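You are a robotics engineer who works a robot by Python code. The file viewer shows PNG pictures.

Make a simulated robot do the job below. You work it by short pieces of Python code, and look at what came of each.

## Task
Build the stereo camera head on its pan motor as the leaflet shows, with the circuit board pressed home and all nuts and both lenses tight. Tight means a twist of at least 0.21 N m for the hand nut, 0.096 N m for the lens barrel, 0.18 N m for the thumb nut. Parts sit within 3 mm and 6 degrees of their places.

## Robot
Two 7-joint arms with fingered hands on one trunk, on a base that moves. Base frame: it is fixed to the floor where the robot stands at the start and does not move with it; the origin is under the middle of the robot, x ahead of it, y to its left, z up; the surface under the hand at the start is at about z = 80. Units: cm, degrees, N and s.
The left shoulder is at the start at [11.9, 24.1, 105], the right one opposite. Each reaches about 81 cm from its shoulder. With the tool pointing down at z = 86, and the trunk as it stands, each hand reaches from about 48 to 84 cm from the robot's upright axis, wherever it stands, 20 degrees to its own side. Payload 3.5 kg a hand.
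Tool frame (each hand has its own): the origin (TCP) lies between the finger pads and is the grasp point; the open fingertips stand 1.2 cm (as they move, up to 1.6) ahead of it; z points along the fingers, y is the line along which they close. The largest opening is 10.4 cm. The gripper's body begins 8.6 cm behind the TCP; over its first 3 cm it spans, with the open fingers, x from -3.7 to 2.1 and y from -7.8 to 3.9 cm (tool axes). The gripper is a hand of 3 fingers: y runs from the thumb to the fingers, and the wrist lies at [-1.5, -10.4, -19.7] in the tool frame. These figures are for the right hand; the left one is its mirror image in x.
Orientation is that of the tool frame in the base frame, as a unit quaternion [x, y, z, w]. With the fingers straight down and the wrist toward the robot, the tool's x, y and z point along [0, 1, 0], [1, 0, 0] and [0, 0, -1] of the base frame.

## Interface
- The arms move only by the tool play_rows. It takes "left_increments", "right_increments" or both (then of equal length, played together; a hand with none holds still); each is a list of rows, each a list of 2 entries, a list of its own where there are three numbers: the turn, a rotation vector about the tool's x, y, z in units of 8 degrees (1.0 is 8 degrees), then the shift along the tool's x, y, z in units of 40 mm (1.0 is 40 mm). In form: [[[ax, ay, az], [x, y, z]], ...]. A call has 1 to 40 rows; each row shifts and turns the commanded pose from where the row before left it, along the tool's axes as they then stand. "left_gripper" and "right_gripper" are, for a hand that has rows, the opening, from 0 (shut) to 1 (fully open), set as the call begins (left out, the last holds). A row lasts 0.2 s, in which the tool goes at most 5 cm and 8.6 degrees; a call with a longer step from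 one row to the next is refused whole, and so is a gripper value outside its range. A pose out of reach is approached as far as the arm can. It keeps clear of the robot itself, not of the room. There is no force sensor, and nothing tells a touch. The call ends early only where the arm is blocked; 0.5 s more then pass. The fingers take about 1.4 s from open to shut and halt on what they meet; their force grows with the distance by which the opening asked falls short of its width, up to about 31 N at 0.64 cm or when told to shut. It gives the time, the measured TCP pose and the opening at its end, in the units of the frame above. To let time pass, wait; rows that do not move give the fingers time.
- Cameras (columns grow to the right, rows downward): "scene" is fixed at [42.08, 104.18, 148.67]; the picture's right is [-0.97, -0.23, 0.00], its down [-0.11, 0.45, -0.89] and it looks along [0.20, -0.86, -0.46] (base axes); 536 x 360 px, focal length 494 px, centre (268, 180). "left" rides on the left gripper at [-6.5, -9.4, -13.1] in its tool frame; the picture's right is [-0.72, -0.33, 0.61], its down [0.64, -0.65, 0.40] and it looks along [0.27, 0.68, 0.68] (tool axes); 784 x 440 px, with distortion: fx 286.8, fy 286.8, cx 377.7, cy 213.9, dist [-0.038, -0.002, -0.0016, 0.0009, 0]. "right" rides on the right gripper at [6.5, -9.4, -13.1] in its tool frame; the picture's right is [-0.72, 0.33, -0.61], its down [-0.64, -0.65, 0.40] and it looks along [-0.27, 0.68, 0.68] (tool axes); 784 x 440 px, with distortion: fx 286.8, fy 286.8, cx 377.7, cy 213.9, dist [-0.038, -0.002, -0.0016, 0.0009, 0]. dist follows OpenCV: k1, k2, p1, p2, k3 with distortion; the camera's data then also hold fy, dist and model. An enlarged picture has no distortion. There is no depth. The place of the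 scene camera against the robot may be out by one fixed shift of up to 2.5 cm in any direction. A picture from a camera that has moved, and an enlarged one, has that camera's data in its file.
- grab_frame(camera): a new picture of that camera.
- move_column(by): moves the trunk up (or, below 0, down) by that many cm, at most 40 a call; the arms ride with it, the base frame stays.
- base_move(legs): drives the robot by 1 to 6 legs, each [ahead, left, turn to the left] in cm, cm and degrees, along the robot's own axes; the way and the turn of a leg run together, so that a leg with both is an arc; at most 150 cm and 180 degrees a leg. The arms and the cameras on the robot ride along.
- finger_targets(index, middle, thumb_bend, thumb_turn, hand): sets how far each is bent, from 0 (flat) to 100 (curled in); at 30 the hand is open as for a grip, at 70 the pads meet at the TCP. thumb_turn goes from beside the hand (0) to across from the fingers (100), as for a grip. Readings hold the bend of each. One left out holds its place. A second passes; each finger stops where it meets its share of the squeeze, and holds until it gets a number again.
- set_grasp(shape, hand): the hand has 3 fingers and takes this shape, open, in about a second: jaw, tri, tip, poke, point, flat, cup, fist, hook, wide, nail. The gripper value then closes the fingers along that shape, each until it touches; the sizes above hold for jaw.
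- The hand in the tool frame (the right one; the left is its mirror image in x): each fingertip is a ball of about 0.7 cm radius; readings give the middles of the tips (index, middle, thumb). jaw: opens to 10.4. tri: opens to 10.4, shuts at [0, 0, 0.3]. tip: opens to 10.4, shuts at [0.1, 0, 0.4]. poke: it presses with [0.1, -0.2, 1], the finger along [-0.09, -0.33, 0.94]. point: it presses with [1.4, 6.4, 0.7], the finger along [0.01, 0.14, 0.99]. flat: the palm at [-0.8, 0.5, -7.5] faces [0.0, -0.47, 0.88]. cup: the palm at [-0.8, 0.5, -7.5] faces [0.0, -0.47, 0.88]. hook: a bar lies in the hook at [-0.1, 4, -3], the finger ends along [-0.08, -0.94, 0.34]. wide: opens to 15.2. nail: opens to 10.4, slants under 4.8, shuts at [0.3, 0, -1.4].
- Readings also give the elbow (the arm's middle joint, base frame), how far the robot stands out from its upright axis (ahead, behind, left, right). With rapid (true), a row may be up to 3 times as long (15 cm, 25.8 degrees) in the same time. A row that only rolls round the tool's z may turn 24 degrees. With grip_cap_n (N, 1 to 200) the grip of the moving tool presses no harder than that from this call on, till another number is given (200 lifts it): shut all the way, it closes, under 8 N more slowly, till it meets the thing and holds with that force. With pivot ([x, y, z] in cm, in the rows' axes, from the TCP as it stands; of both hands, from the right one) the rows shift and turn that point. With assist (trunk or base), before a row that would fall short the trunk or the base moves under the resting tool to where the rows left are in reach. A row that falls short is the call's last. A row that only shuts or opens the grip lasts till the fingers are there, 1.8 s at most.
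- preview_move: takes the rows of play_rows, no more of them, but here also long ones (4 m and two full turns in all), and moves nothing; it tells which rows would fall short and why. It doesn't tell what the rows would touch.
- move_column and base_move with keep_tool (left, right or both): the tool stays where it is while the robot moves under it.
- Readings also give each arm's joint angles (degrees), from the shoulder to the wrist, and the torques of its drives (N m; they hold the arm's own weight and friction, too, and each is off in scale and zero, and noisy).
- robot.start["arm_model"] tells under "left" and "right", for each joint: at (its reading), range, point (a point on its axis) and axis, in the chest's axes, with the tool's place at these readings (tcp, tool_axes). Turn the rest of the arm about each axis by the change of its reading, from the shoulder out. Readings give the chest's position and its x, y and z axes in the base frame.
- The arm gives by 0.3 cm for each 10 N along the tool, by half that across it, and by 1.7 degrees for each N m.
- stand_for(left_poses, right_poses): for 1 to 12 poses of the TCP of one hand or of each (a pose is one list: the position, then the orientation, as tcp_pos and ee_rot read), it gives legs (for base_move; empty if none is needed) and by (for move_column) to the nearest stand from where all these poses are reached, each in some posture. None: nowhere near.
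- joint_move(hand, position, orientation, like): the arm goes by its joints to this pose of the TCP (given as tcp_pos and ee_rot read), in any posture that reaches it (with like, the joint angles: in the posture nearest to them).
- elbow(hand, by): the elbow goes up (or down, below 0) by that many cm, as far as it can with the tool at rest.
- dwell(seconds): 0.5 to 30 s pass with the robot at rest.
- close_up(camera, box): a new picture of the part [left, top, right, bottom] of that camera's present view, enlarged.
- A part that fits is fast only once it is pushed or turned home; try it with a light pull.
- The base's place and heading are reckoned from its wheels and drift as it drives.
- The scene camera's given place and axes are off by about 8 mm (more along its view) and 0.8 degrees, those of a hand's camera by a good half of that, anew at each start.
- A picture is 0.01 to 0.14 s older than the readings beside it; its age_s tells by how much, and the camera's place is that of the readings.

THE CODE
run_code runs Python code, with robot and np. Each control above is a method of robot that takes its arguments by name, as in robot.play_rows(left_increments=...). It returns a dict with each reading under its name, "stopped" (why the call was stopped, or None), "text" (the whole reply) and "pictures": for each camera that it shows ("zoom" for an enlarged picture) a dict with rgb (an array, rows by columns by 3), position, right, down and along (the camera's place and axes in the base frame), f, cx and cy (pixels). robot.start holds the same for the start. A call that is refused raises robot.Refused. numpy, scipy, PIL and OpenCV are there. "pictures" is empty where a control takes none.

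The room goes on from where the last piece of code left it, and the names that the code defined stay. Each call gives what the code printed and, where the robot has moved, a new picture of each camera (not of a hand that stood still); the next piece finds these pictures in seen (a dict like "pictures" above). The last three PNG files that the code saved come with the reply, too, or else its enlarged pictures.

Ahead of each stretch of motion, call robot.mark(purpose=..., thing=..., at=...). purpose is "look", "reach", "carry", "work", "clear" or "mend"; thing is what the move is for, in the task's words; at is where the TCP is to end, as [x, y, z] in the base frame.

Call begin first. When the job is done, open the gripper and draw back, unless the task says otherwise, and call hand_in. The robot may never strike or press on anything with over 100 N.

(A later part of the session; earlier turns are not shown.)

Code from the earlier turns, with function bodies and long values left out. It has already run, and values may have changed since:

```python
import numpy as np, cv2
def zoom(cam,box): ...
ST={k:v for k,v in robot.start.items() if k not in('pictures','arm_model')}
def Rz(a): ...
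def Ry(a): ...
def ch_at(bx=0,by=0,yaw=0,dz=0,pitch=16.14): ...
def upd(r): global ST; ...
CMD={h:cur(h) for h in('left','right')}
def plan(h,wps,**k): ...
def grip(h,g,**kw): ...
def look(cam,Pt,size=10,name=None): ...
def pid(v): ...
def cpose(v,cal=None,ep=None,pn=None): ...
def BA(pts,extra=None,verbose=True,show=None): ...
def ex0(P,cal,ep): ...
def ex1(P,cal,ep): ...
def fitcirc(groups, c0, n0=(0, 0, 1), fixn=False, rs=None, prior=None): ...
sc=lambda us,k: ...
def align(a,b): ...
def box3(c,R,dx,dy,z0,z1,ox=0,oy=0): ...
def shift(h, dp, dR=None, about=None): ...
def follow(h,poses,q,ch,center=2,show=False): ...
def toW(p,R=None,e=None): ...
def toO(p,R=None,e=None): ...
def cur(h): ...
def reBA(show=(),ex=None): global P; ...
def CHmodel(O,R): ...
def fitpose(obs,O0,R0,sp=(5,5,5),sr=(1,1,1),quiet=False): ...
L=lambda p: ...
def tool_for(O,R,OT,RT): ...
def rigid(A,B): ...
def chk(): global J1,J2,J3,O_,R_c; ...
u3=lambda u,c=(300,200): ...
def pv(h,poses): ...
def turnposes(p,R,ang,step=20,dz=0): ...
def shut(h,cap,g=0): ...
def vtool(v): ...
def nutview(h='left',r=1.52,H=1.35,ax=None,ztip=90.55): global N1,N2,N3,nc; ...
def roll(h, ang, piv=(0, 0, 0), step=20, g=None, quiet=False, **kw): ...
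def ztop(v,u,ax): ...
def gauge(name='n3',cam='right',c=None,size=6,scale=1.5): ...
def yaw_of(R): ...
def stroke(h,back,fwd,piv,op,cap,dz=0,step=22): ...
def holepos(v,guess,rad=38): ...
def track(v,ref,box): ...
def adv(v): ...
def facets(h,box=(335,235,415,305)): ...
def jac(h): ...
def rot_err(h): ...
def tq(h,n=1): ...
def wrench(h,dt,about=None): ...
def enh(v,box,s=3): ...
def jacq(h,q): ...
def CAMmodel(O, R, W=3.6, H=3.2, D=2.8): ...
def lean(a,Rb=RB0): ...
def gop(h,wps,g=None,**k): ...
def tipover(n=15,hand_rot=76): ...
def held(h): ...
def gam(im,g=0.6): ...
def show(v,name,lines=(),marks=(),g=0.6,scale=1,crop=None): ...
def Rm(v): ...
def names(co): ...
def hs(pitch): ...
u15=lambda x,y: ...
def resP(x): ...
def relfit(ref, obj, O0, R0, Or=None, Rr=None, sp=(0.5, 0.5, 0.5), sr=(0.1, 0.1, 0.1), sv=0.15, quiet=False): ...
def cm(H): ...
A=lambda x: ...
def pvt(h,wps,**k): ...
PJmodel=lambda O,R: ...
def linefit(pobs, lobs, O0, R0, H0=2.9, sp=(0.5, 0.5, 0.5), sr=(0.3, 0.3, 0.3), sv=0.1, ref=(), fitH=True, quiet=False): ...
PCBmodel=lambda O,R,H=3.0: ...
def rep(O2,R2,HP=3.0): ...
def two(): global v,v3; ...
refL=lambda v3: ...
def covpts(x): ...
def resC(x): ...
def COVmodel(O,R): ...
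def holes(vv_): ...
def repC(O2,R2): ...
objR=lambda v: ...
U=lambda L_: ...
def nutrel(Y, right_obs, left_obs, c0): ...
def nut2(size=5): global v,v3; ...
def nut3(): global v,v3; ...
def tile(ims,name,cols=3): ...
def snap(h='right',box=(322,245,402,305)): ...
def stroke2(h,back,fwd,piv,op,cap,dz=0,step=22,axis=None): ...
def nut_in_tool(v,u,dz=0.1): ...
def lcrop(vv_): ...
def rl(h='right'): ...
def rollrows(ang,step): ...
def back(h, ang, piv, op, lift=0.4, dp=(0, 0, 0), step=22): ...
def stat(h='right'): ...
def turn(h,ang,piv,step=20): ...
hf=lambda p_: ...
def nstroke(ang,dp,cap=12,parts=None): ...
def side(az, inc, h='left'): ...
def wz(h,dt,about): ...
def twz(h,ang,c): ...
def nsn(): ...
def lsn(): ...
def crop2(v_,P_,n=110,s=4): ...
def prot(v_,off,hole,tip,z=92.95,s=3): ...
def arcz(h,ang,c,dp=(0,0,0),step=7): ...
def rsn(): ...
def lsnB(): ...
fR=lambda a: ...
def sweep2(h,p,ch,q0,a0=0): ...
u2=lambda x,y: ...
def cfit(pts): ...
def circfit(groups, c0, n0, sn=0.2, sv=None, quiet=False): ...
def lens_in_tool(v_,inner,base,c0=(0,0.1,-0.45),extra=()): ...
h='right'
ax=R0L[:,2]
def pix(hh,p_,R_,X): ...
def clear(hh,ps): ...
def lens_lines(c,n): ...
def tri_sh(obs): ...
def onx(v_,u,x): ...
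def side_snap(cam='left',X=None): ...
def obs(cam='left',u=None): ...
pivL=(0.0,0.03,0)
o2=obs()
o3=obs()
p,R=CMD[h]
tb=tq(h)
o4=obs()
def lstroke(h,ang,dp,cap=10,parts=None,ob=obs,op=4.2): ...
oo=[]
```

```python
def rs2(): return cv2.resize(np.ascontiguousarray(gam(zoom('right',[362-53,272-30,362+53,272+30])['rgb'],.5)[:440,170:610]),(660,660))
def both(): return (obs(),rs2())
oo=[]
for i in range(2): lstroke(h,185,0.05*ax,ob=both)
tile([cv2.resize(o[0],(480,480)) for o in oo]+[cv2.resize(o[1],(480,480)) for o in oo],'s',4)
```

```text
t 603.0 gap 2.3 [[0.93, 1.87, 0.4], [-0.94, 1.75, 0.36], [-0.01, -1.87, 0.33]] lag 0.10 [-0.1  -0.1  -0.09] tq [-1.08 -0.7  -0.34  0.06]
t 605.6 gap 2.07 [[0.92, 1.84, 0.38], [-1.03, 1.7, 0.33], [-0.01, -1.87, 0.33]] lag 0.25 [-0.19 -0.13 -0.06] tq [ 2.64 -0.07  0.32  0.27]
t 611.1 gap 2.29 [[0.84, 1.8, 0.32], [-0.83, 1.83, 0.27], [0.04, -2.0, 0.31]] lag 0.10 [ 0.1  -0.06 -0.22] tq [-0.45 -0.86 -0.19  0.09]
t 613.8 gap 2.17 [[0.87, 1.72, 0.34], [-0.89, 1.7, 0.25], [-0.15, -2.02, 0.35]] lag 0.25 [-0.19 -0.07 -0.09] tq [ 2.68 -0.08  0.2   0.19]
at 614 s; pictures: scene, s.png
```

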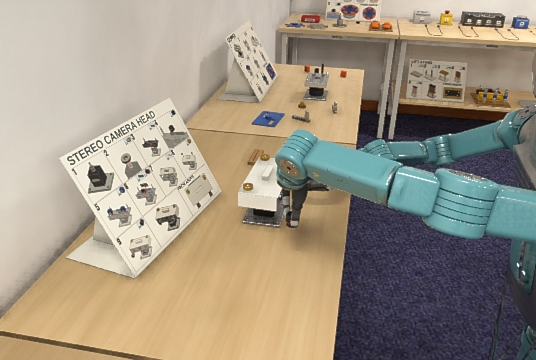

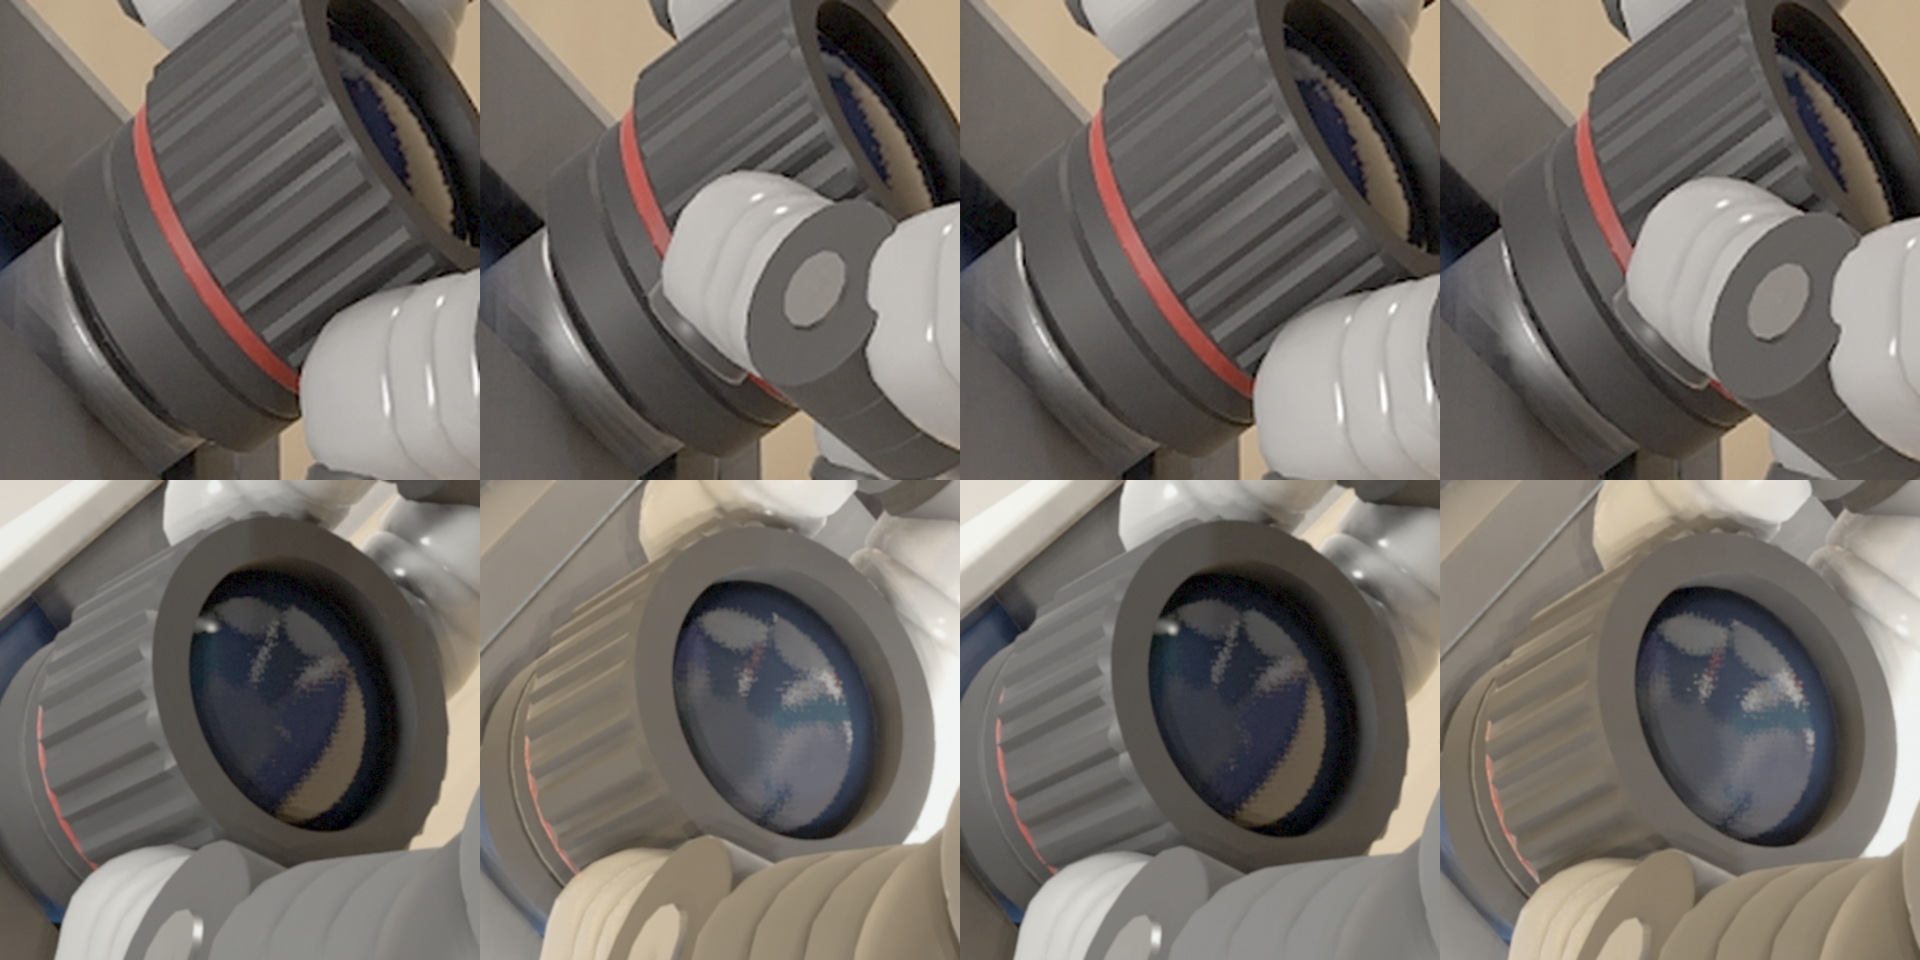

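```python
oo=[]
lstroke(h,185,0.05*ax,cap=14,parts=[95,90],ob=both)
tile([o[0] for o in oo]+[o[1] for o in oo],'s',3)
```

```text
t 619.4 gap 2.49 [[0.9, 2.11, 0.36], [-0.92, 1.87, 0.28], [0.0, -1.8, 0.16]] lag 0.01 [-0.02 -0.09 -0.06] tq [-1.15 -0.74 -0.52  0.1 ]
t 621.0 gap 2.26 [[0.95, 1.94, 0.41], [-0.89, 1.68, 0.32], [-0.2, -1.86, 0.34]] lag 0.26 [-0.14 -0.15 -0.16] tq [ 0.81 -0.37 -0.21  0.13]
t 622.6 gap 2.25 [[0.95, 1.94, 0.41], [-0.89, 1.68, 0.32], [-0.1, -1.86, 0.32]] lag 0.09 [-0.32 -0.24 -0.05] tq [3.42 0.02 0.52 0.26]
at 623 s; pictures: scene, s.png
```

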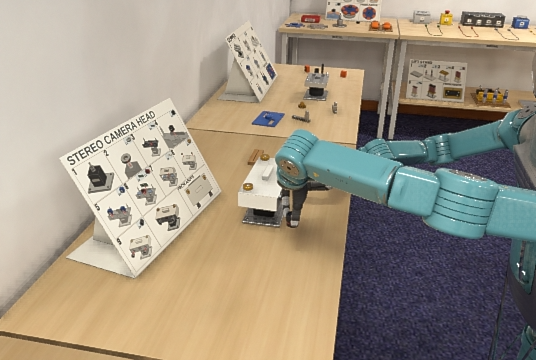

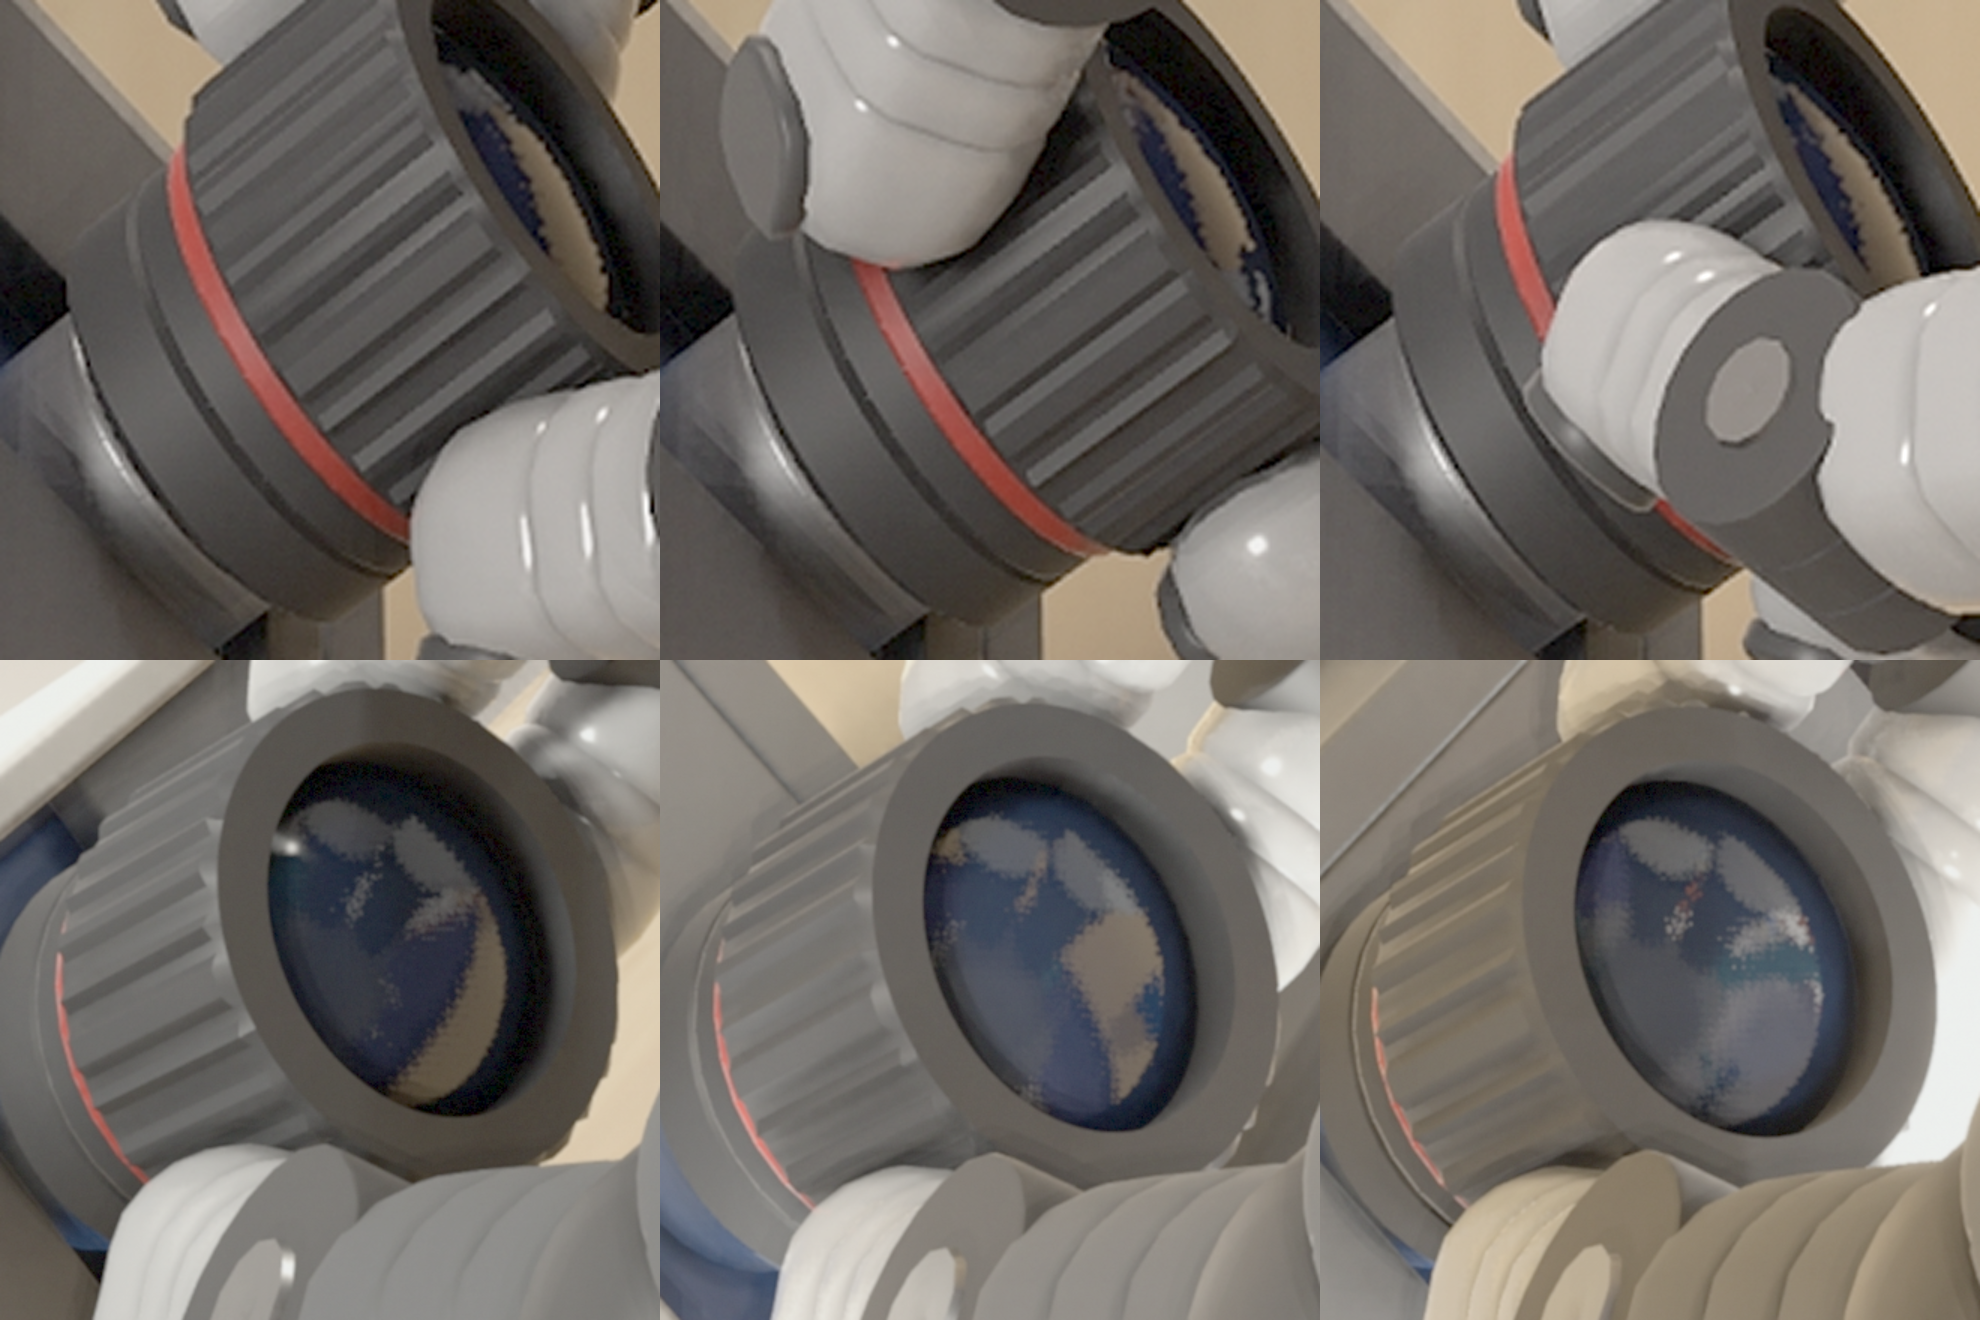

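```python
def lstroke2(h,ang,dp,newpiv,cap,parts,ob,op=4.2,stop=True):
    global pivL
    t=robot.preview_move(**{h+'_increments':rollrows(-ang,22)},pivot=list(pivL))['text'].split('\n')[0]
    assert 'every row' in t,t
    R2=CMD[h][1]@Rz(-ang)
    back(h,ang,pivL,op,lift=0,dp=A(dp)-R2@(A(newpiv)-A(pivL)));pivL=tuple(newpiv)
    grip(h,0,grip_cap_n=cap,quiet=True)
    if ST[h+'_finger_gap']>3.0: grip(h,0,grip_cap_n=cap,quiet=True)
    stat(h);oo.append(ob())
    for a in parts:
        turn(h,a,pivL,20);oo.append(ob())
        if stop and abs(ST[h+'_fingertips'][2][0])>0.35: print('thumb gives');break
oo=[]
lstroke2(h,185,0.04*ax+[0,0,0.1],(0.07,0.13,0),14,[95,90],both)
tile([o[0] for o in oo]+[o[1] for o in oo],'s',len(oo))
```

```text
t 627.7 gap 2.45 [[0.93, 1.87, 0.34], [-0.91, 1.76, 0.37], [-0.05, -1.93, 0.22]] lag -0.07 [-0.16 -0.15 -0.09] tq [-0.68 -0.87 -0.55  0.12]
t 629.4 gap 2.27 [[0.93, 1.87, 0.34], [-0.91, 1.76, 0.37], [-0.05, -1.93, 0.22]] lag 0.03 [-0.02 -0.02 -0.11] tq [ 1.4  -0.74 -0.02 -0.02]
t 631.0 gap 2.28 [[0.88, 1.82, 0.39], [-0.94, 1.57, 0.34], [-0.09, -1.87, 0.16]] lag 0.16 [-0.11 -0.   -0.11] tq [ 3.13 -0.04  0.43  0.26]
at 631 s; pictures: scene, s.png
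```

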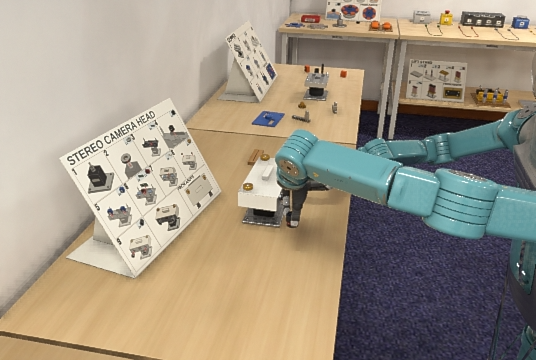

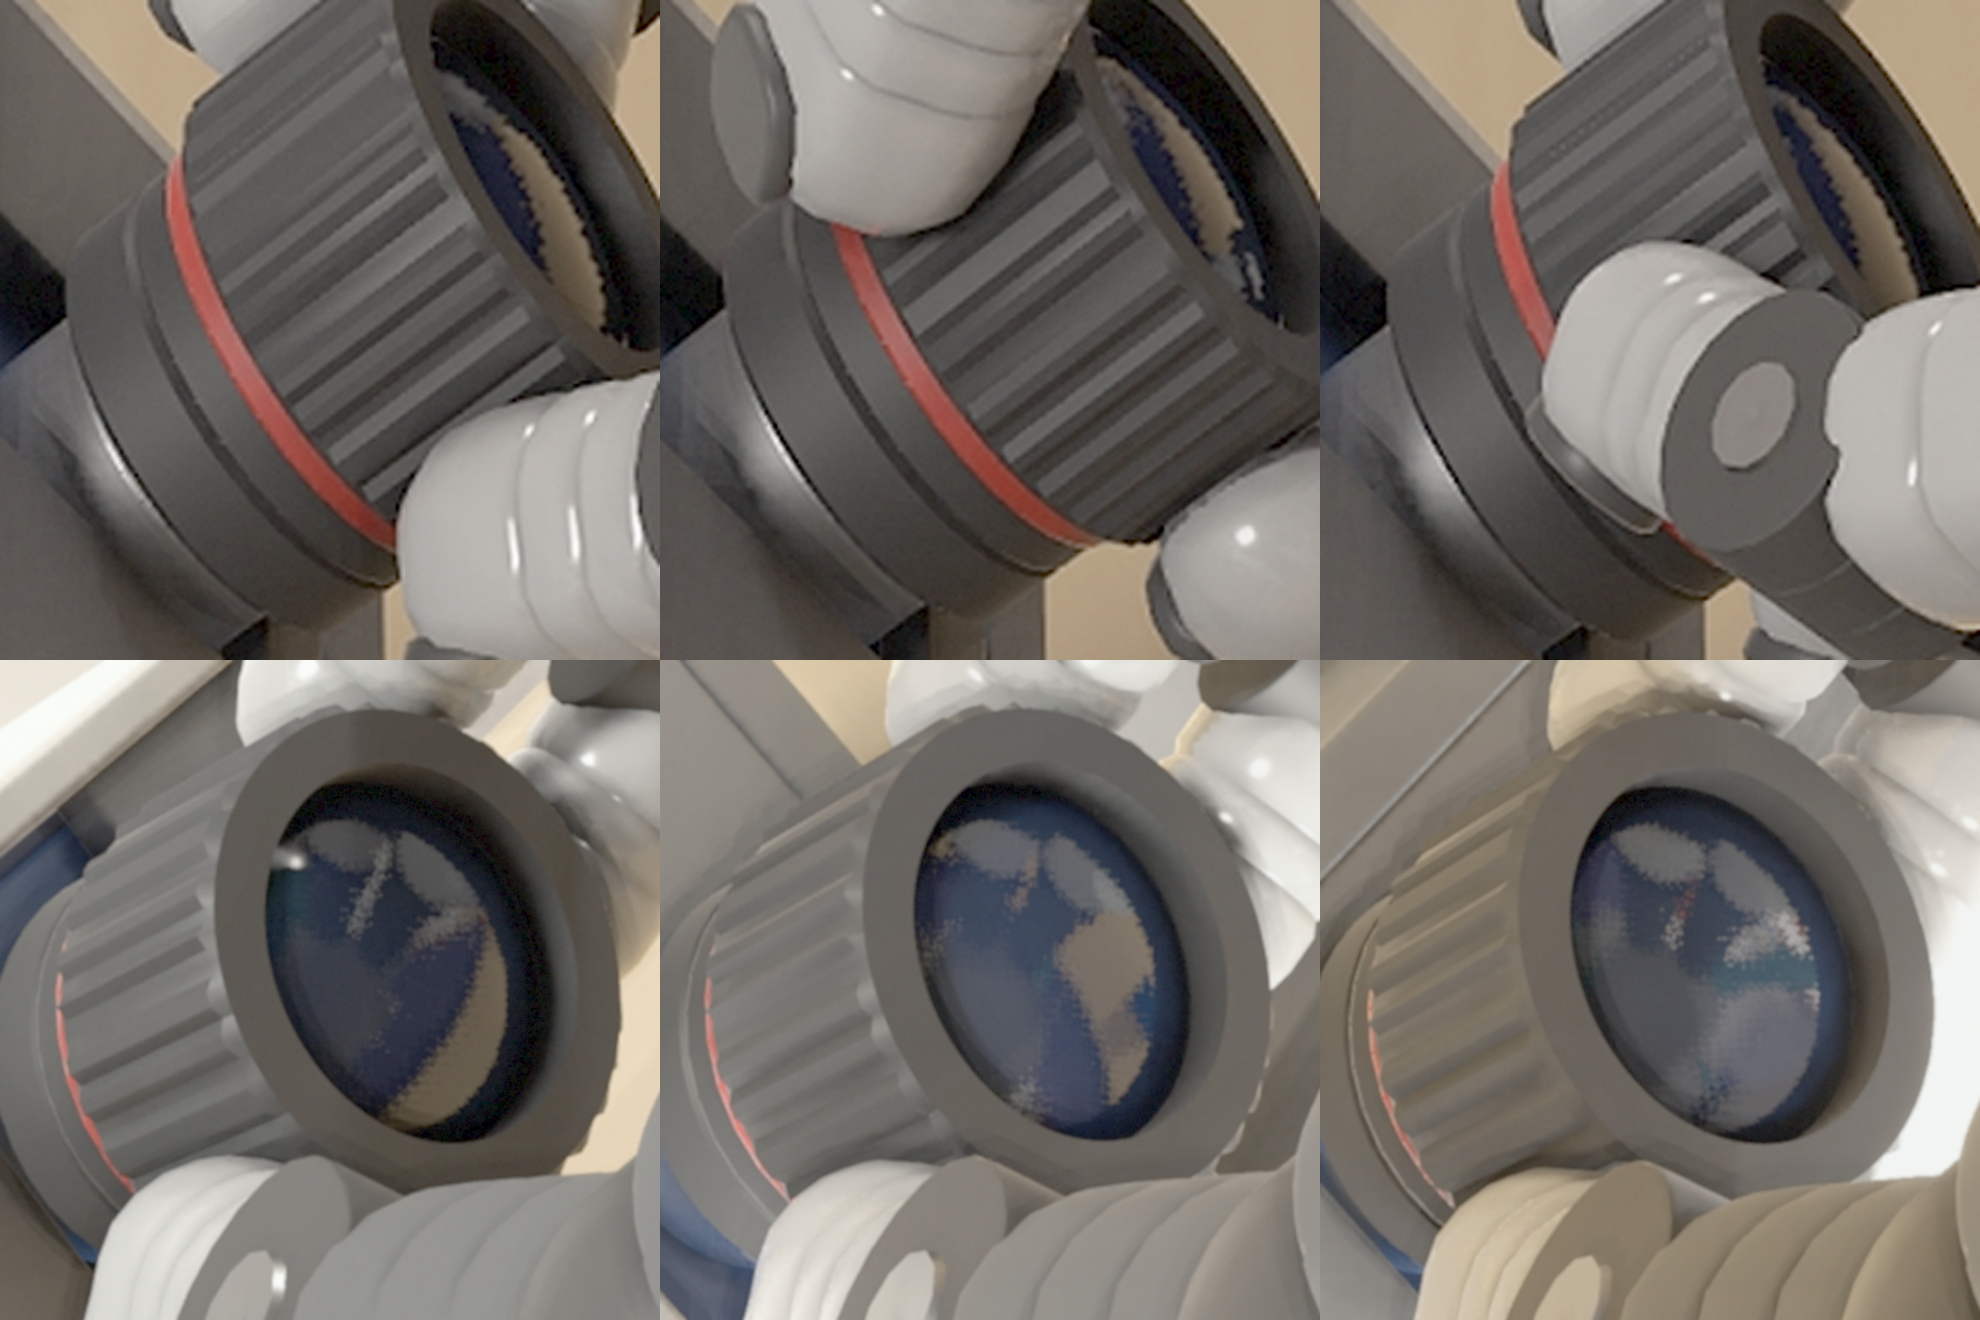

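```python
last=oo[-1];oo=[]
lstroke2(h,185,0.04*ax,pivL,14,[95,90],both)
tile([last[0]]+[o[0] for o in oo[1:]]+[o[1] for o in oo],'s',3)
```

```text
t 636.3 gap 2.47 [[0.91, 2.02, 0.4], [-0.86, 1.82, 0.31], [0.0, -1.92, 0.35]] lag 0.10 [-0.12 -0.02 -0.24] tq [-0.8  -0.92 -0.43  0.12]
t 638.2 gap 2.23 [[0.91, 2.02, 0.4], [-1.02, 1.44, 0.34], [-0.16, -1.77, 0.25]] lag -0.15 [-0.06  0.   -0.11] tq [ 0.99 -0.78 -0.26  0.13]
t 639.8 gap 1.16 [[1.01, 1.48, 0.35], [-0.9, 0.67, 0.13], [-1.09, -0.66, -0.11]] lag 0.01 [-0.74  0.3  -0.15] tq [-0.9   0.11 -1.69  0.48]
thumb gives
at 640 s; pictures: scene, right, s.png
```

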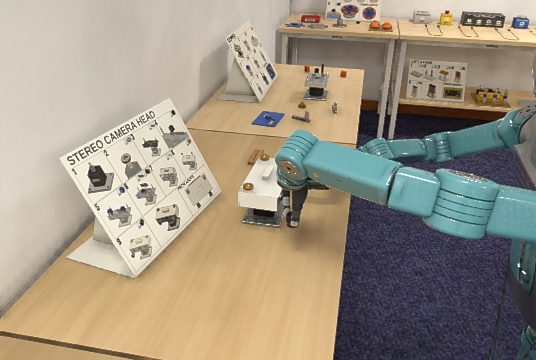

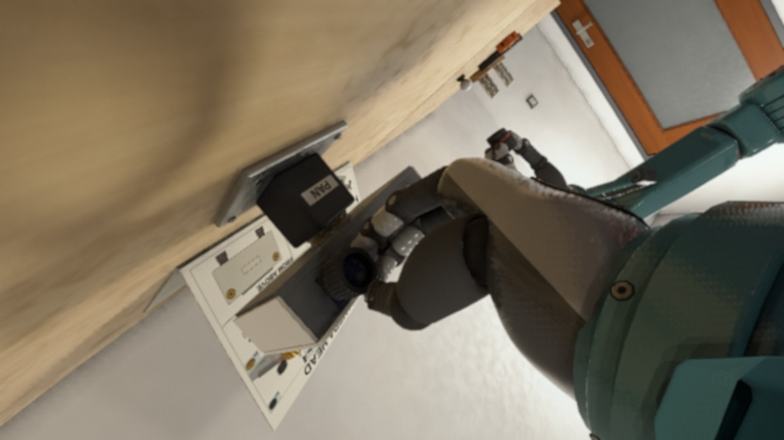

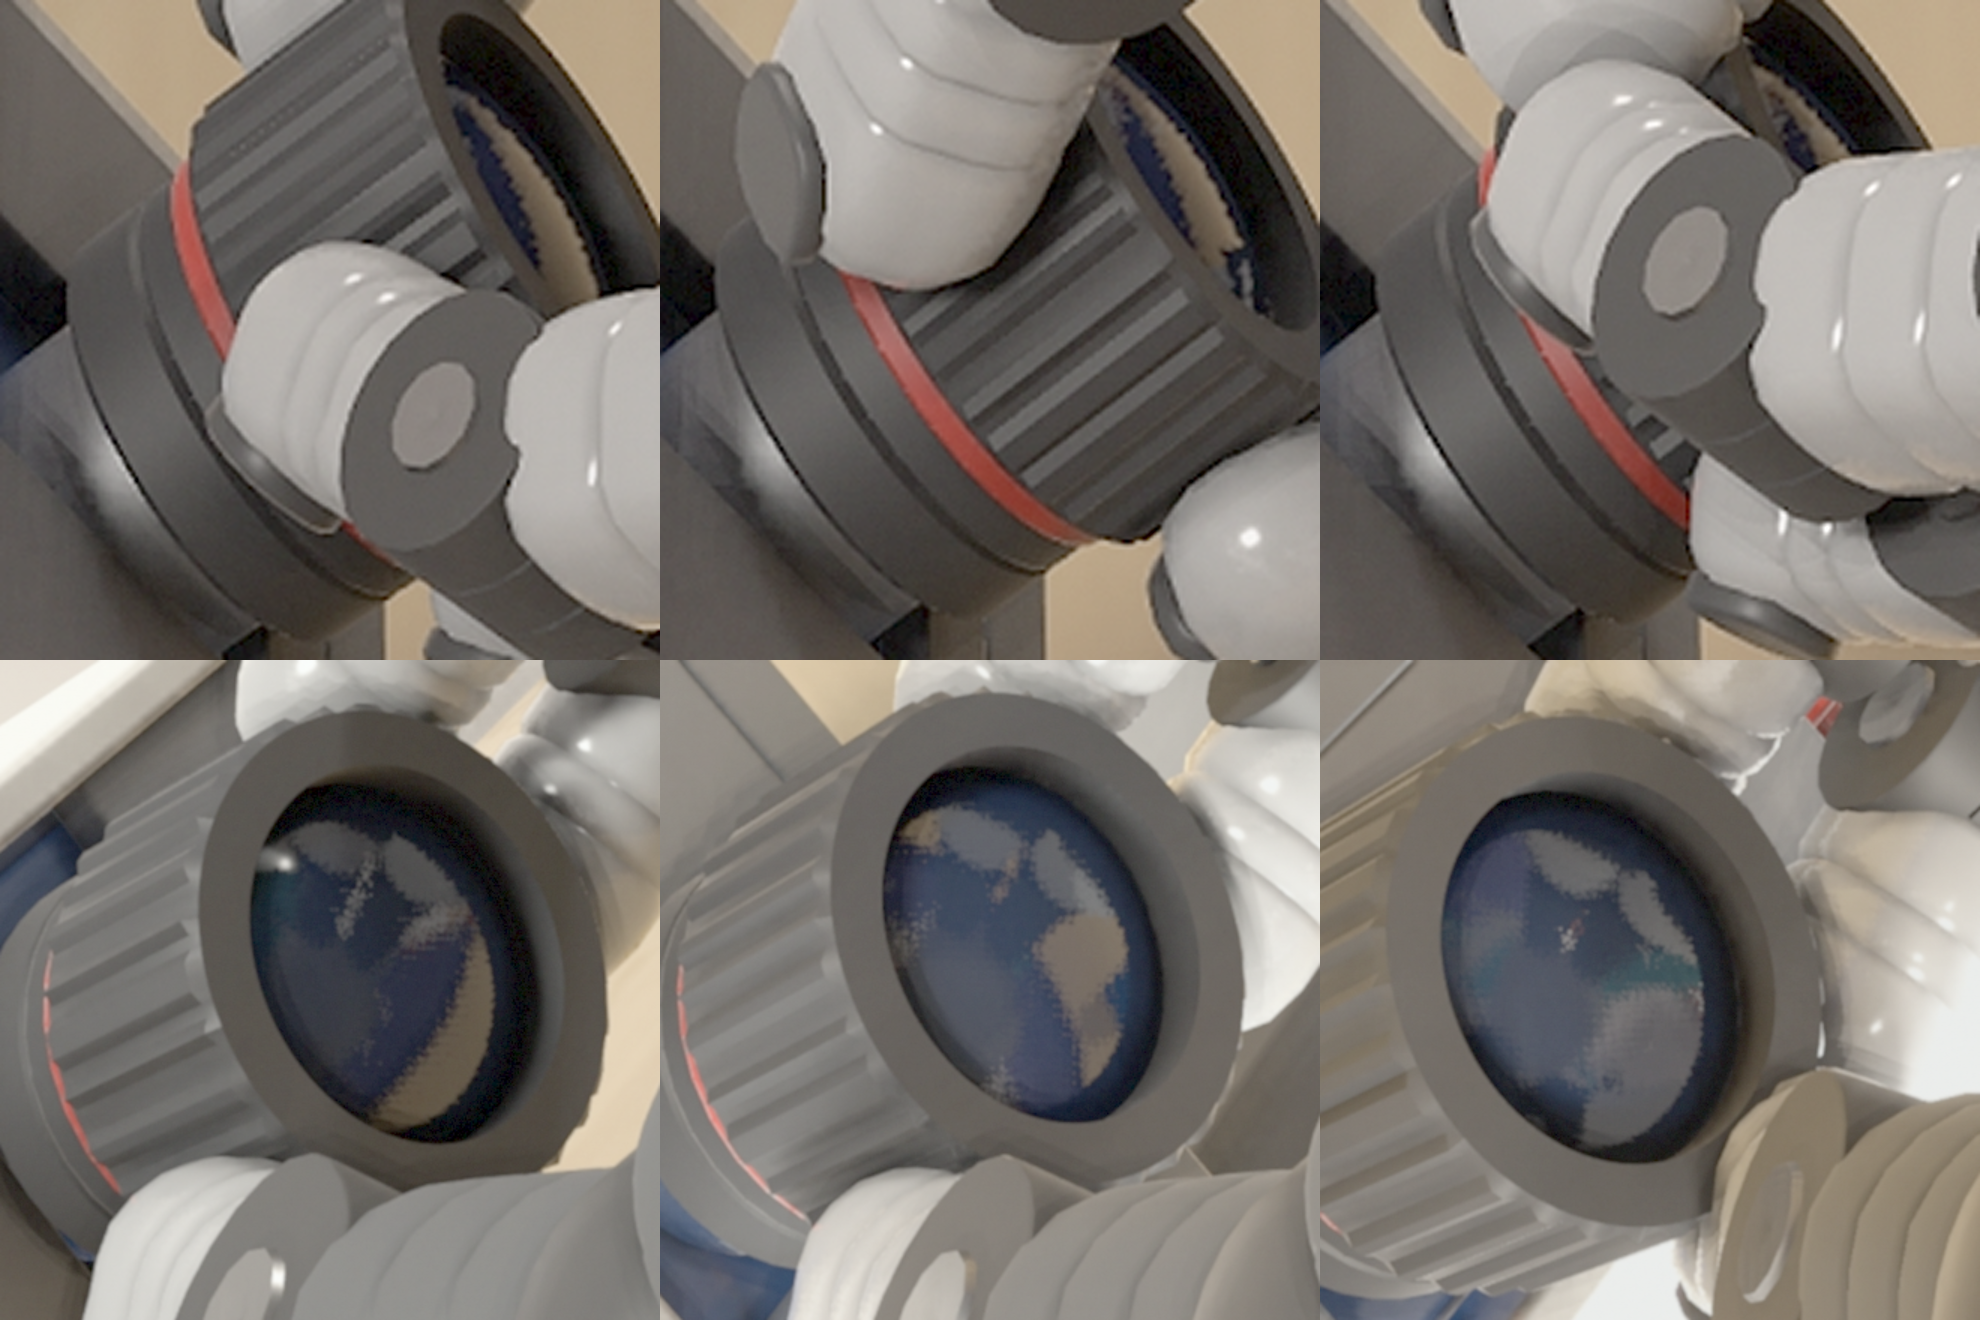

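```python
t1=tq(h);grip(h,4.4);wrench(h,t1-tq(h),about=cur(h)[0]+cur(h)[1]@A([.1,.1,0]))
p,R=CMD[h]
axR=p+R@A(pivL)      # a point on the lens axis, in the frame of the commands
v=look('right',axR,6);show(v,'a',scale=1.5,g=.5)
G=lambda a,hh='right':fR(a)@Ry(55 if hh=='right' else -55)
gc=axR+0.15*ax
def gpose(a,d=0,hh='right'): return gc-G(a,hh)@A([0,-0.05,0.3+d]),G(a,hh)
for a0 in (40,55,70):
    wps=[(p-3.2*ax,R),gpose(a0,3.5),gpose(a0)]+[gpose(a) for a in np.linspace(a0,150,5)[1:]]
    ps=plan(h,wps,w=8.4,ease=False);print(a0,len(ps),follow(h,ps,ST['right_joint angles'],ch_at(-12.55))[:2]);pv(h,ps);clear(h,ps)
o5=obs();tile([oo[-2][0],o5],'s',2)
```

```text
right t 641.0 tcp [ 57.83 -12.07  89.75] meas-cmd [-0.14  0.13 -0.06] [-0.24 -0.01 -0.1 ] gap 4.42 q [ 62.  38. -53. 104.  20. -26. -62.] stopped None
F [-2.53 -8.46 -9.17] M [ 0.15 -0.08  0.02] twist about tool z 0.15 +- 0.09 res [ 0.09  0.2  -0.29 -0.04 -0.1   0.08  0.01]
40 23 (array([ 55.62,  17.79, -11.45,  68.43, 114.87, -55.38, -95.91]), np.float64(4.202049229674249e-14))
every row is in reach
min z, max x [(82.7, 47.6), (83.9, 53.5), (87.6, 57.4), (87.7, 55.0), (86.9, 60.5), (86.0, 56.5), (86.4, 55.1)]
55 20 (array([ 55.63,  17.86, -11.58,  68.43, 115.01, -55.3 , -95.95]), np.float64(4.448402676299292e-14))
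every row is in reach
min z, max x [(82.7, 47.5), (83.9, 53.4), (88.0, 57.4), (87.8, 55.0), (86.9, 60.5), (86.0, 56.5), (86.4, 55.0)]
70 18 (array([ 55.74,  18.34, -12.36,  68.43, 115.9 , -54.83, -96.22]), np.float64(3.870897947815052e-14))
every row is in reach
min z, max x [(82.7, 47.4), (83.9, 53.2), (88.1, 57.3), (87.8, 55.0), (86.9, 60.5), (86.0, 56.4), (86.4, 54.9)]
at 641 s; pictures: scene, right, a.png, s.png
```

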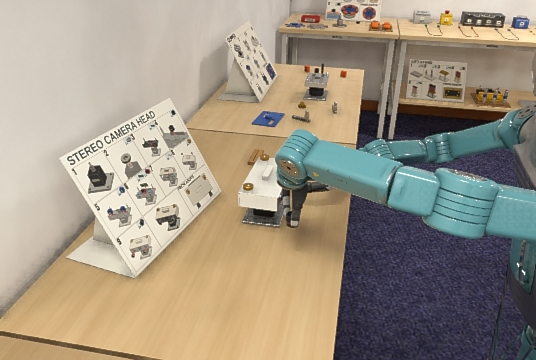

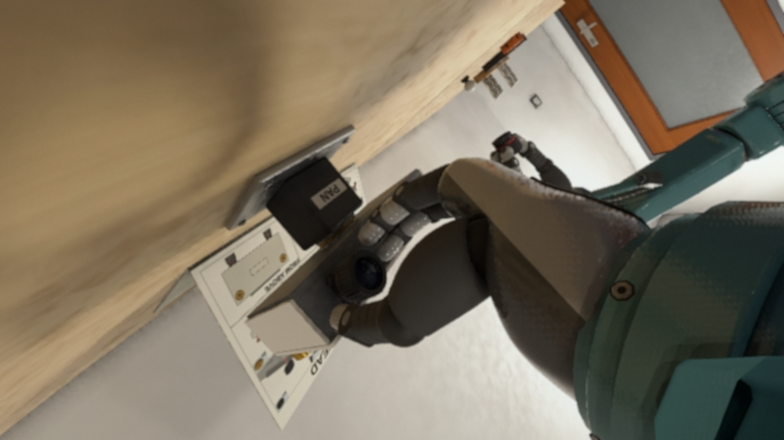

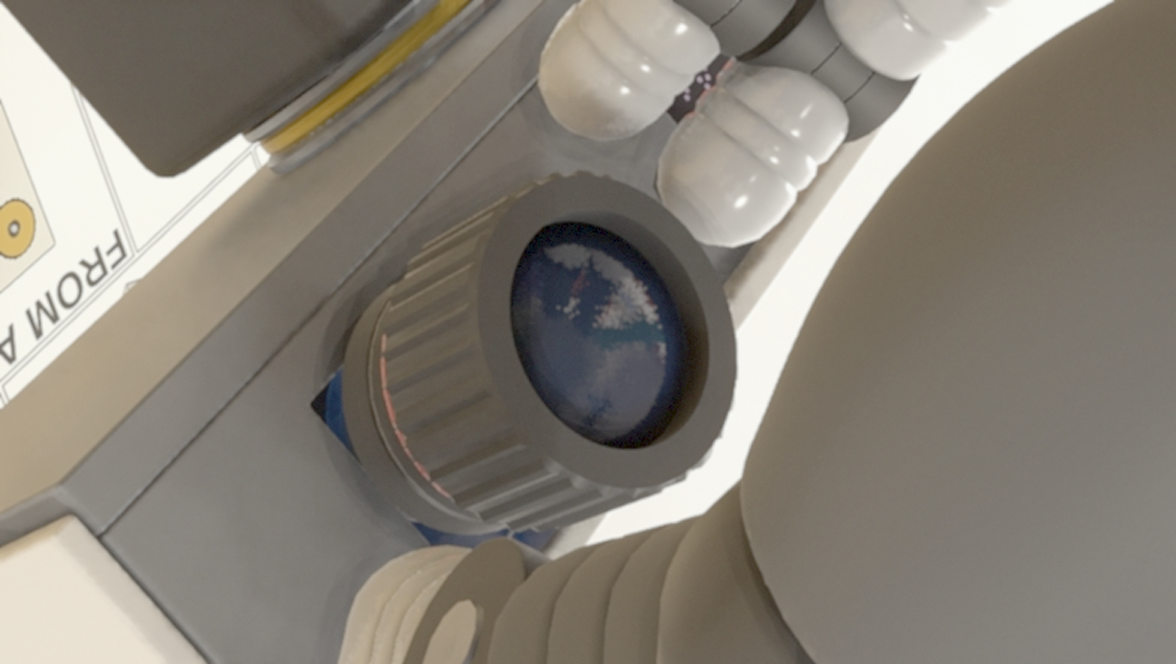

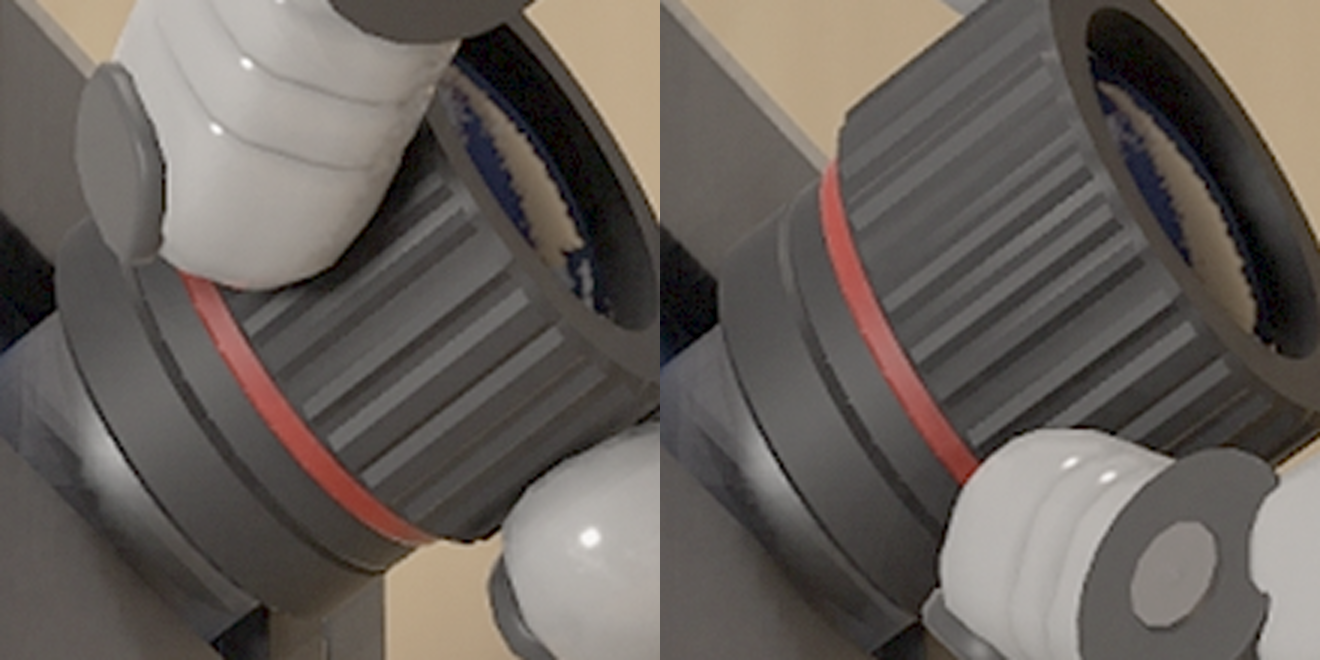

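```python
ct,nt=lens_in_tool(v,[(511,305),(519,258),(545,228),(585,223),(630,243),(675,285),(703,335),(706,385),(688,425),(655,446),(610,446),(565,422),(530,375)],[(375,300),(350,340),(344,385),(356,440),(385,490),(420,520)])
p,R=CMD[h];pm,Rm_=cur(h)
front=pm+Rm_@ct;print('front (measured frame)',front,'cmd frame',p+R@ct,'axR',axR)
gc=np.r_[front[0]+0.7,(front[1]+(p+R@ct)[1])/2,(front[2]+(p+R@ct)[2])/2];print(gc)
robot.mark(purpose='reach',thing='lens barrel',at=gpose(55)[0].round(1).tolist())
gop(h,[(p-3.3*ax,R)],v=1.5)
upd(robot.set_grasp(shape='tip',hand=h))
gop(h,[gpose(55,3.8),gpose(55,1.6)],g=4.6,v=1.5,w=7)
v=look('right',gc,6);v3=look('left',gc,6)
show(v,'a',scale=1.5,g=.5,marks=[gc]);show(v3,'b',scale=1.5,g=.5,marks=[gc]);print(ST['right_fingertips'])
```

```text
c [ 58.01 -11.91  89.91] n [0.999, -0.035, 0.001] rms 0.044 sd [0.06 0.04 0.02] [0.44 0.41]
front in tool [-0.25  0.28  0.13] axis [0.002, -0.007, 1.0] rear [-0.25  0.26  2.73]
front (measured frame) [ 57.97 -11.74  89.93] cmd frame [ 58.11 -11.87  89.99] axR [ 57.97 -12.08  89.72]
[ 58.67 -11.81  89.96]
right t 642.1 tcp [ 54.48 -11.95  89.62] meas-cmd [-0.19  0.16 -0.19] [-0.24 -0.01 -0.1 ] gap 4.41 q [ 57.  40. -50. 112.  16. -30. -60.] stopped None
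right t 646.1 tcp [ 57.46 -10.71  91.14] meas-cmd [-0.15  0.13 -0.07] [-0.13  0.19  0.16] gap 4.57 q [ 95.  11. -57.  70.  51. -91. -63.] stopped None
[[-0.02, 3.07, 0.47], [-0.96, -0.41, -4.63], [0.0, -3.08, 0.28]]
at 646 s; pictures: scene, right, a.png, b.png
```

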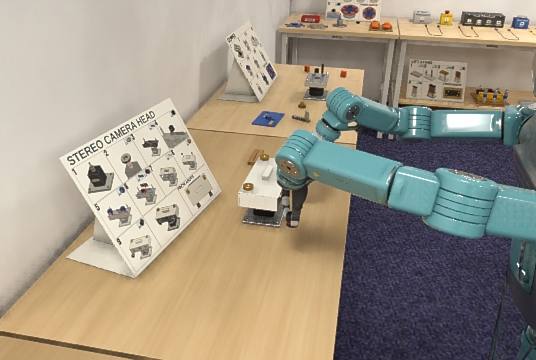

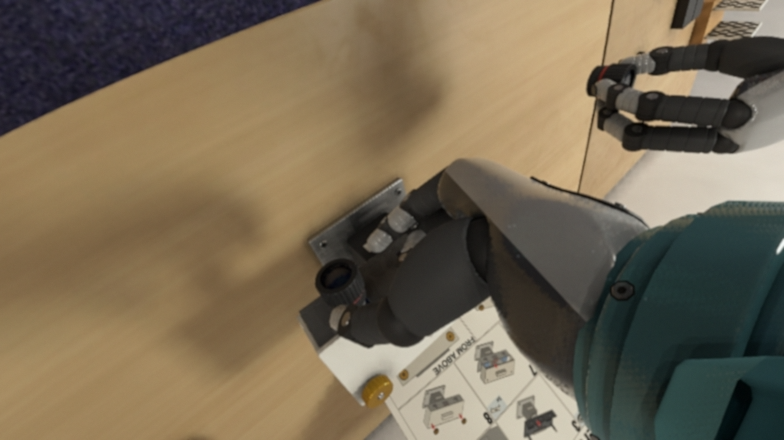

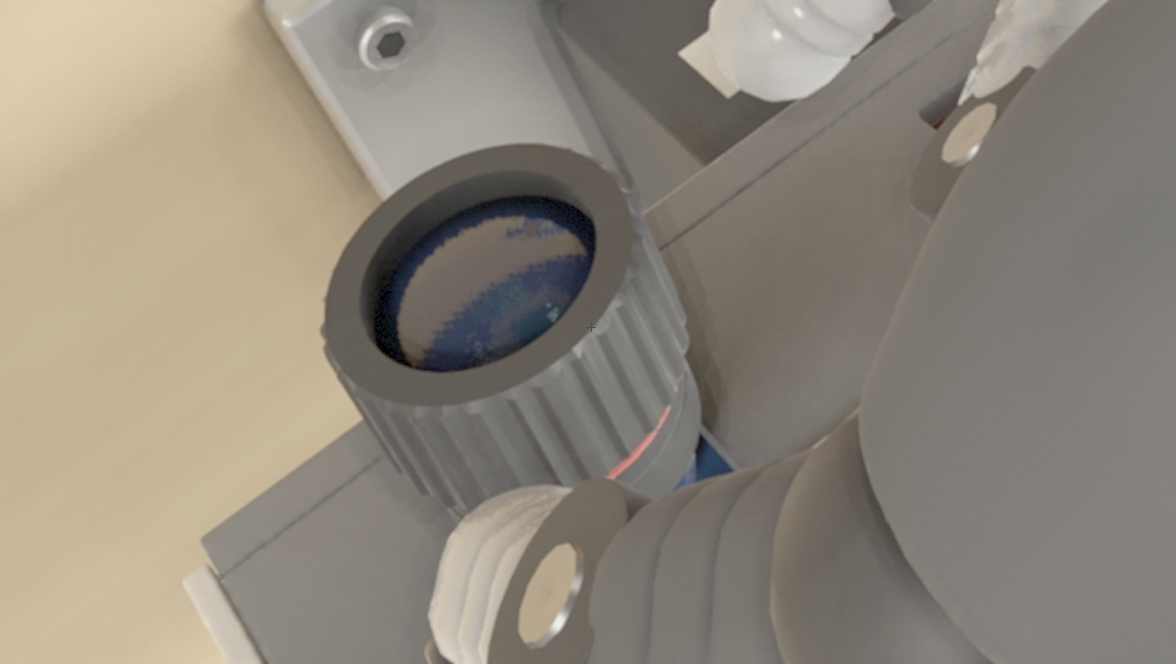

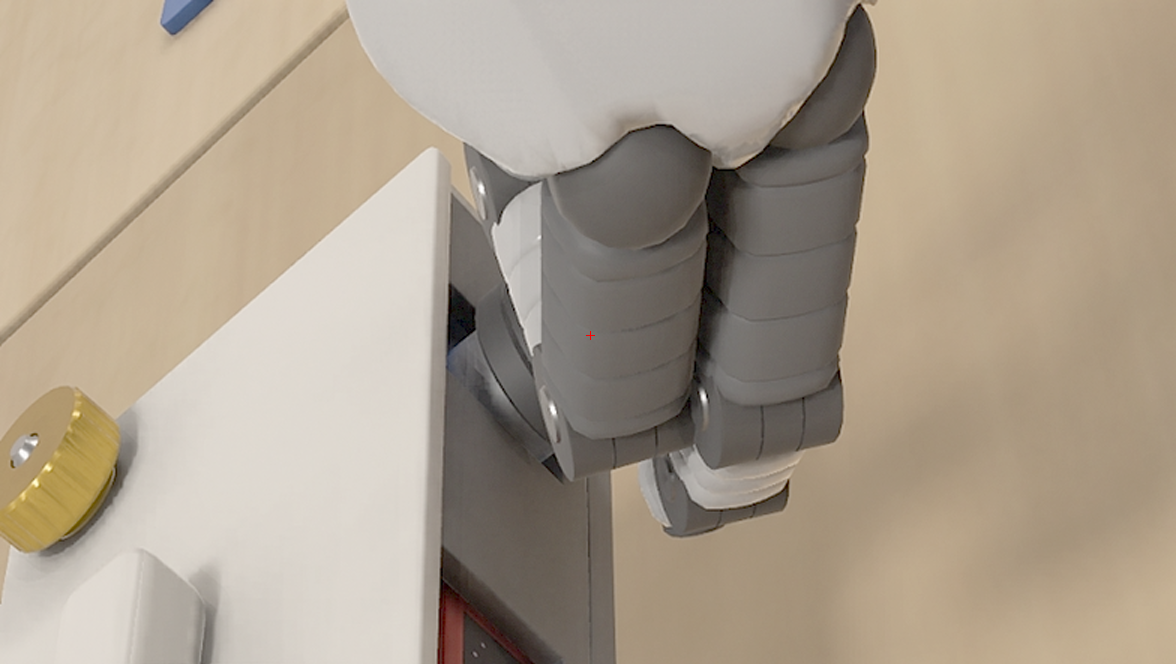

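```python
inner=[(361,305),(372,265),(405,222),(450,190),(505,172),(555,177),(588,203),(596,245),(580,292),(540,335),(490,362),(440,372),(395,362),(368,337)]
outer=[(327,320),(338,265),(380,207),(440,165),(510,144),(570,150),(615,180),(633,235),(612,300),(560,357),(490,397),(420,406),(365,388),(335,355)]
base=[(693,380),(700,415),(696,452),(680,485)]
c,n=circfit([(v,U(inner),1.09,0)],gc-0.7*ax,ax,sn=0.01)
c,n=circfit([(v,U(inner),1.09,0),(v,U(outer),1.44,0),(v,U(base),1.3,2.6)],gc-0.7*ax,ax,sn=0.01)
pt_,Rt_=vtool(v);print('tool',pt_,cur(h)[0],CMD[h][0]);print('grip centre in tool',Rt_.T@(c+0.7*n-pt_))
show(v,'a',scale=1.5,g=.5,lines=lens_lines(c,n))
```

```text
c [ 57.42 -12.39  89.74] n [1.0, -0.019, 0.012] rms 0.013 sd [0.09 0.01 0.09] [0.49 0.49]
c [ 57.48 -12.39  89.67] n [1.0, -0.017, 0.015] rms 0.013 sd [0.05 0.01 0.04] [0.35 0.26]
tool [ 57.42 -10.94  91.16] [ 57.46 -10.71  91.14] [ 57.61 -10.84  91.21]
grip centre in tool [ 0.52 -0.33  2.13]
at 646 s; pictures: a.png
```

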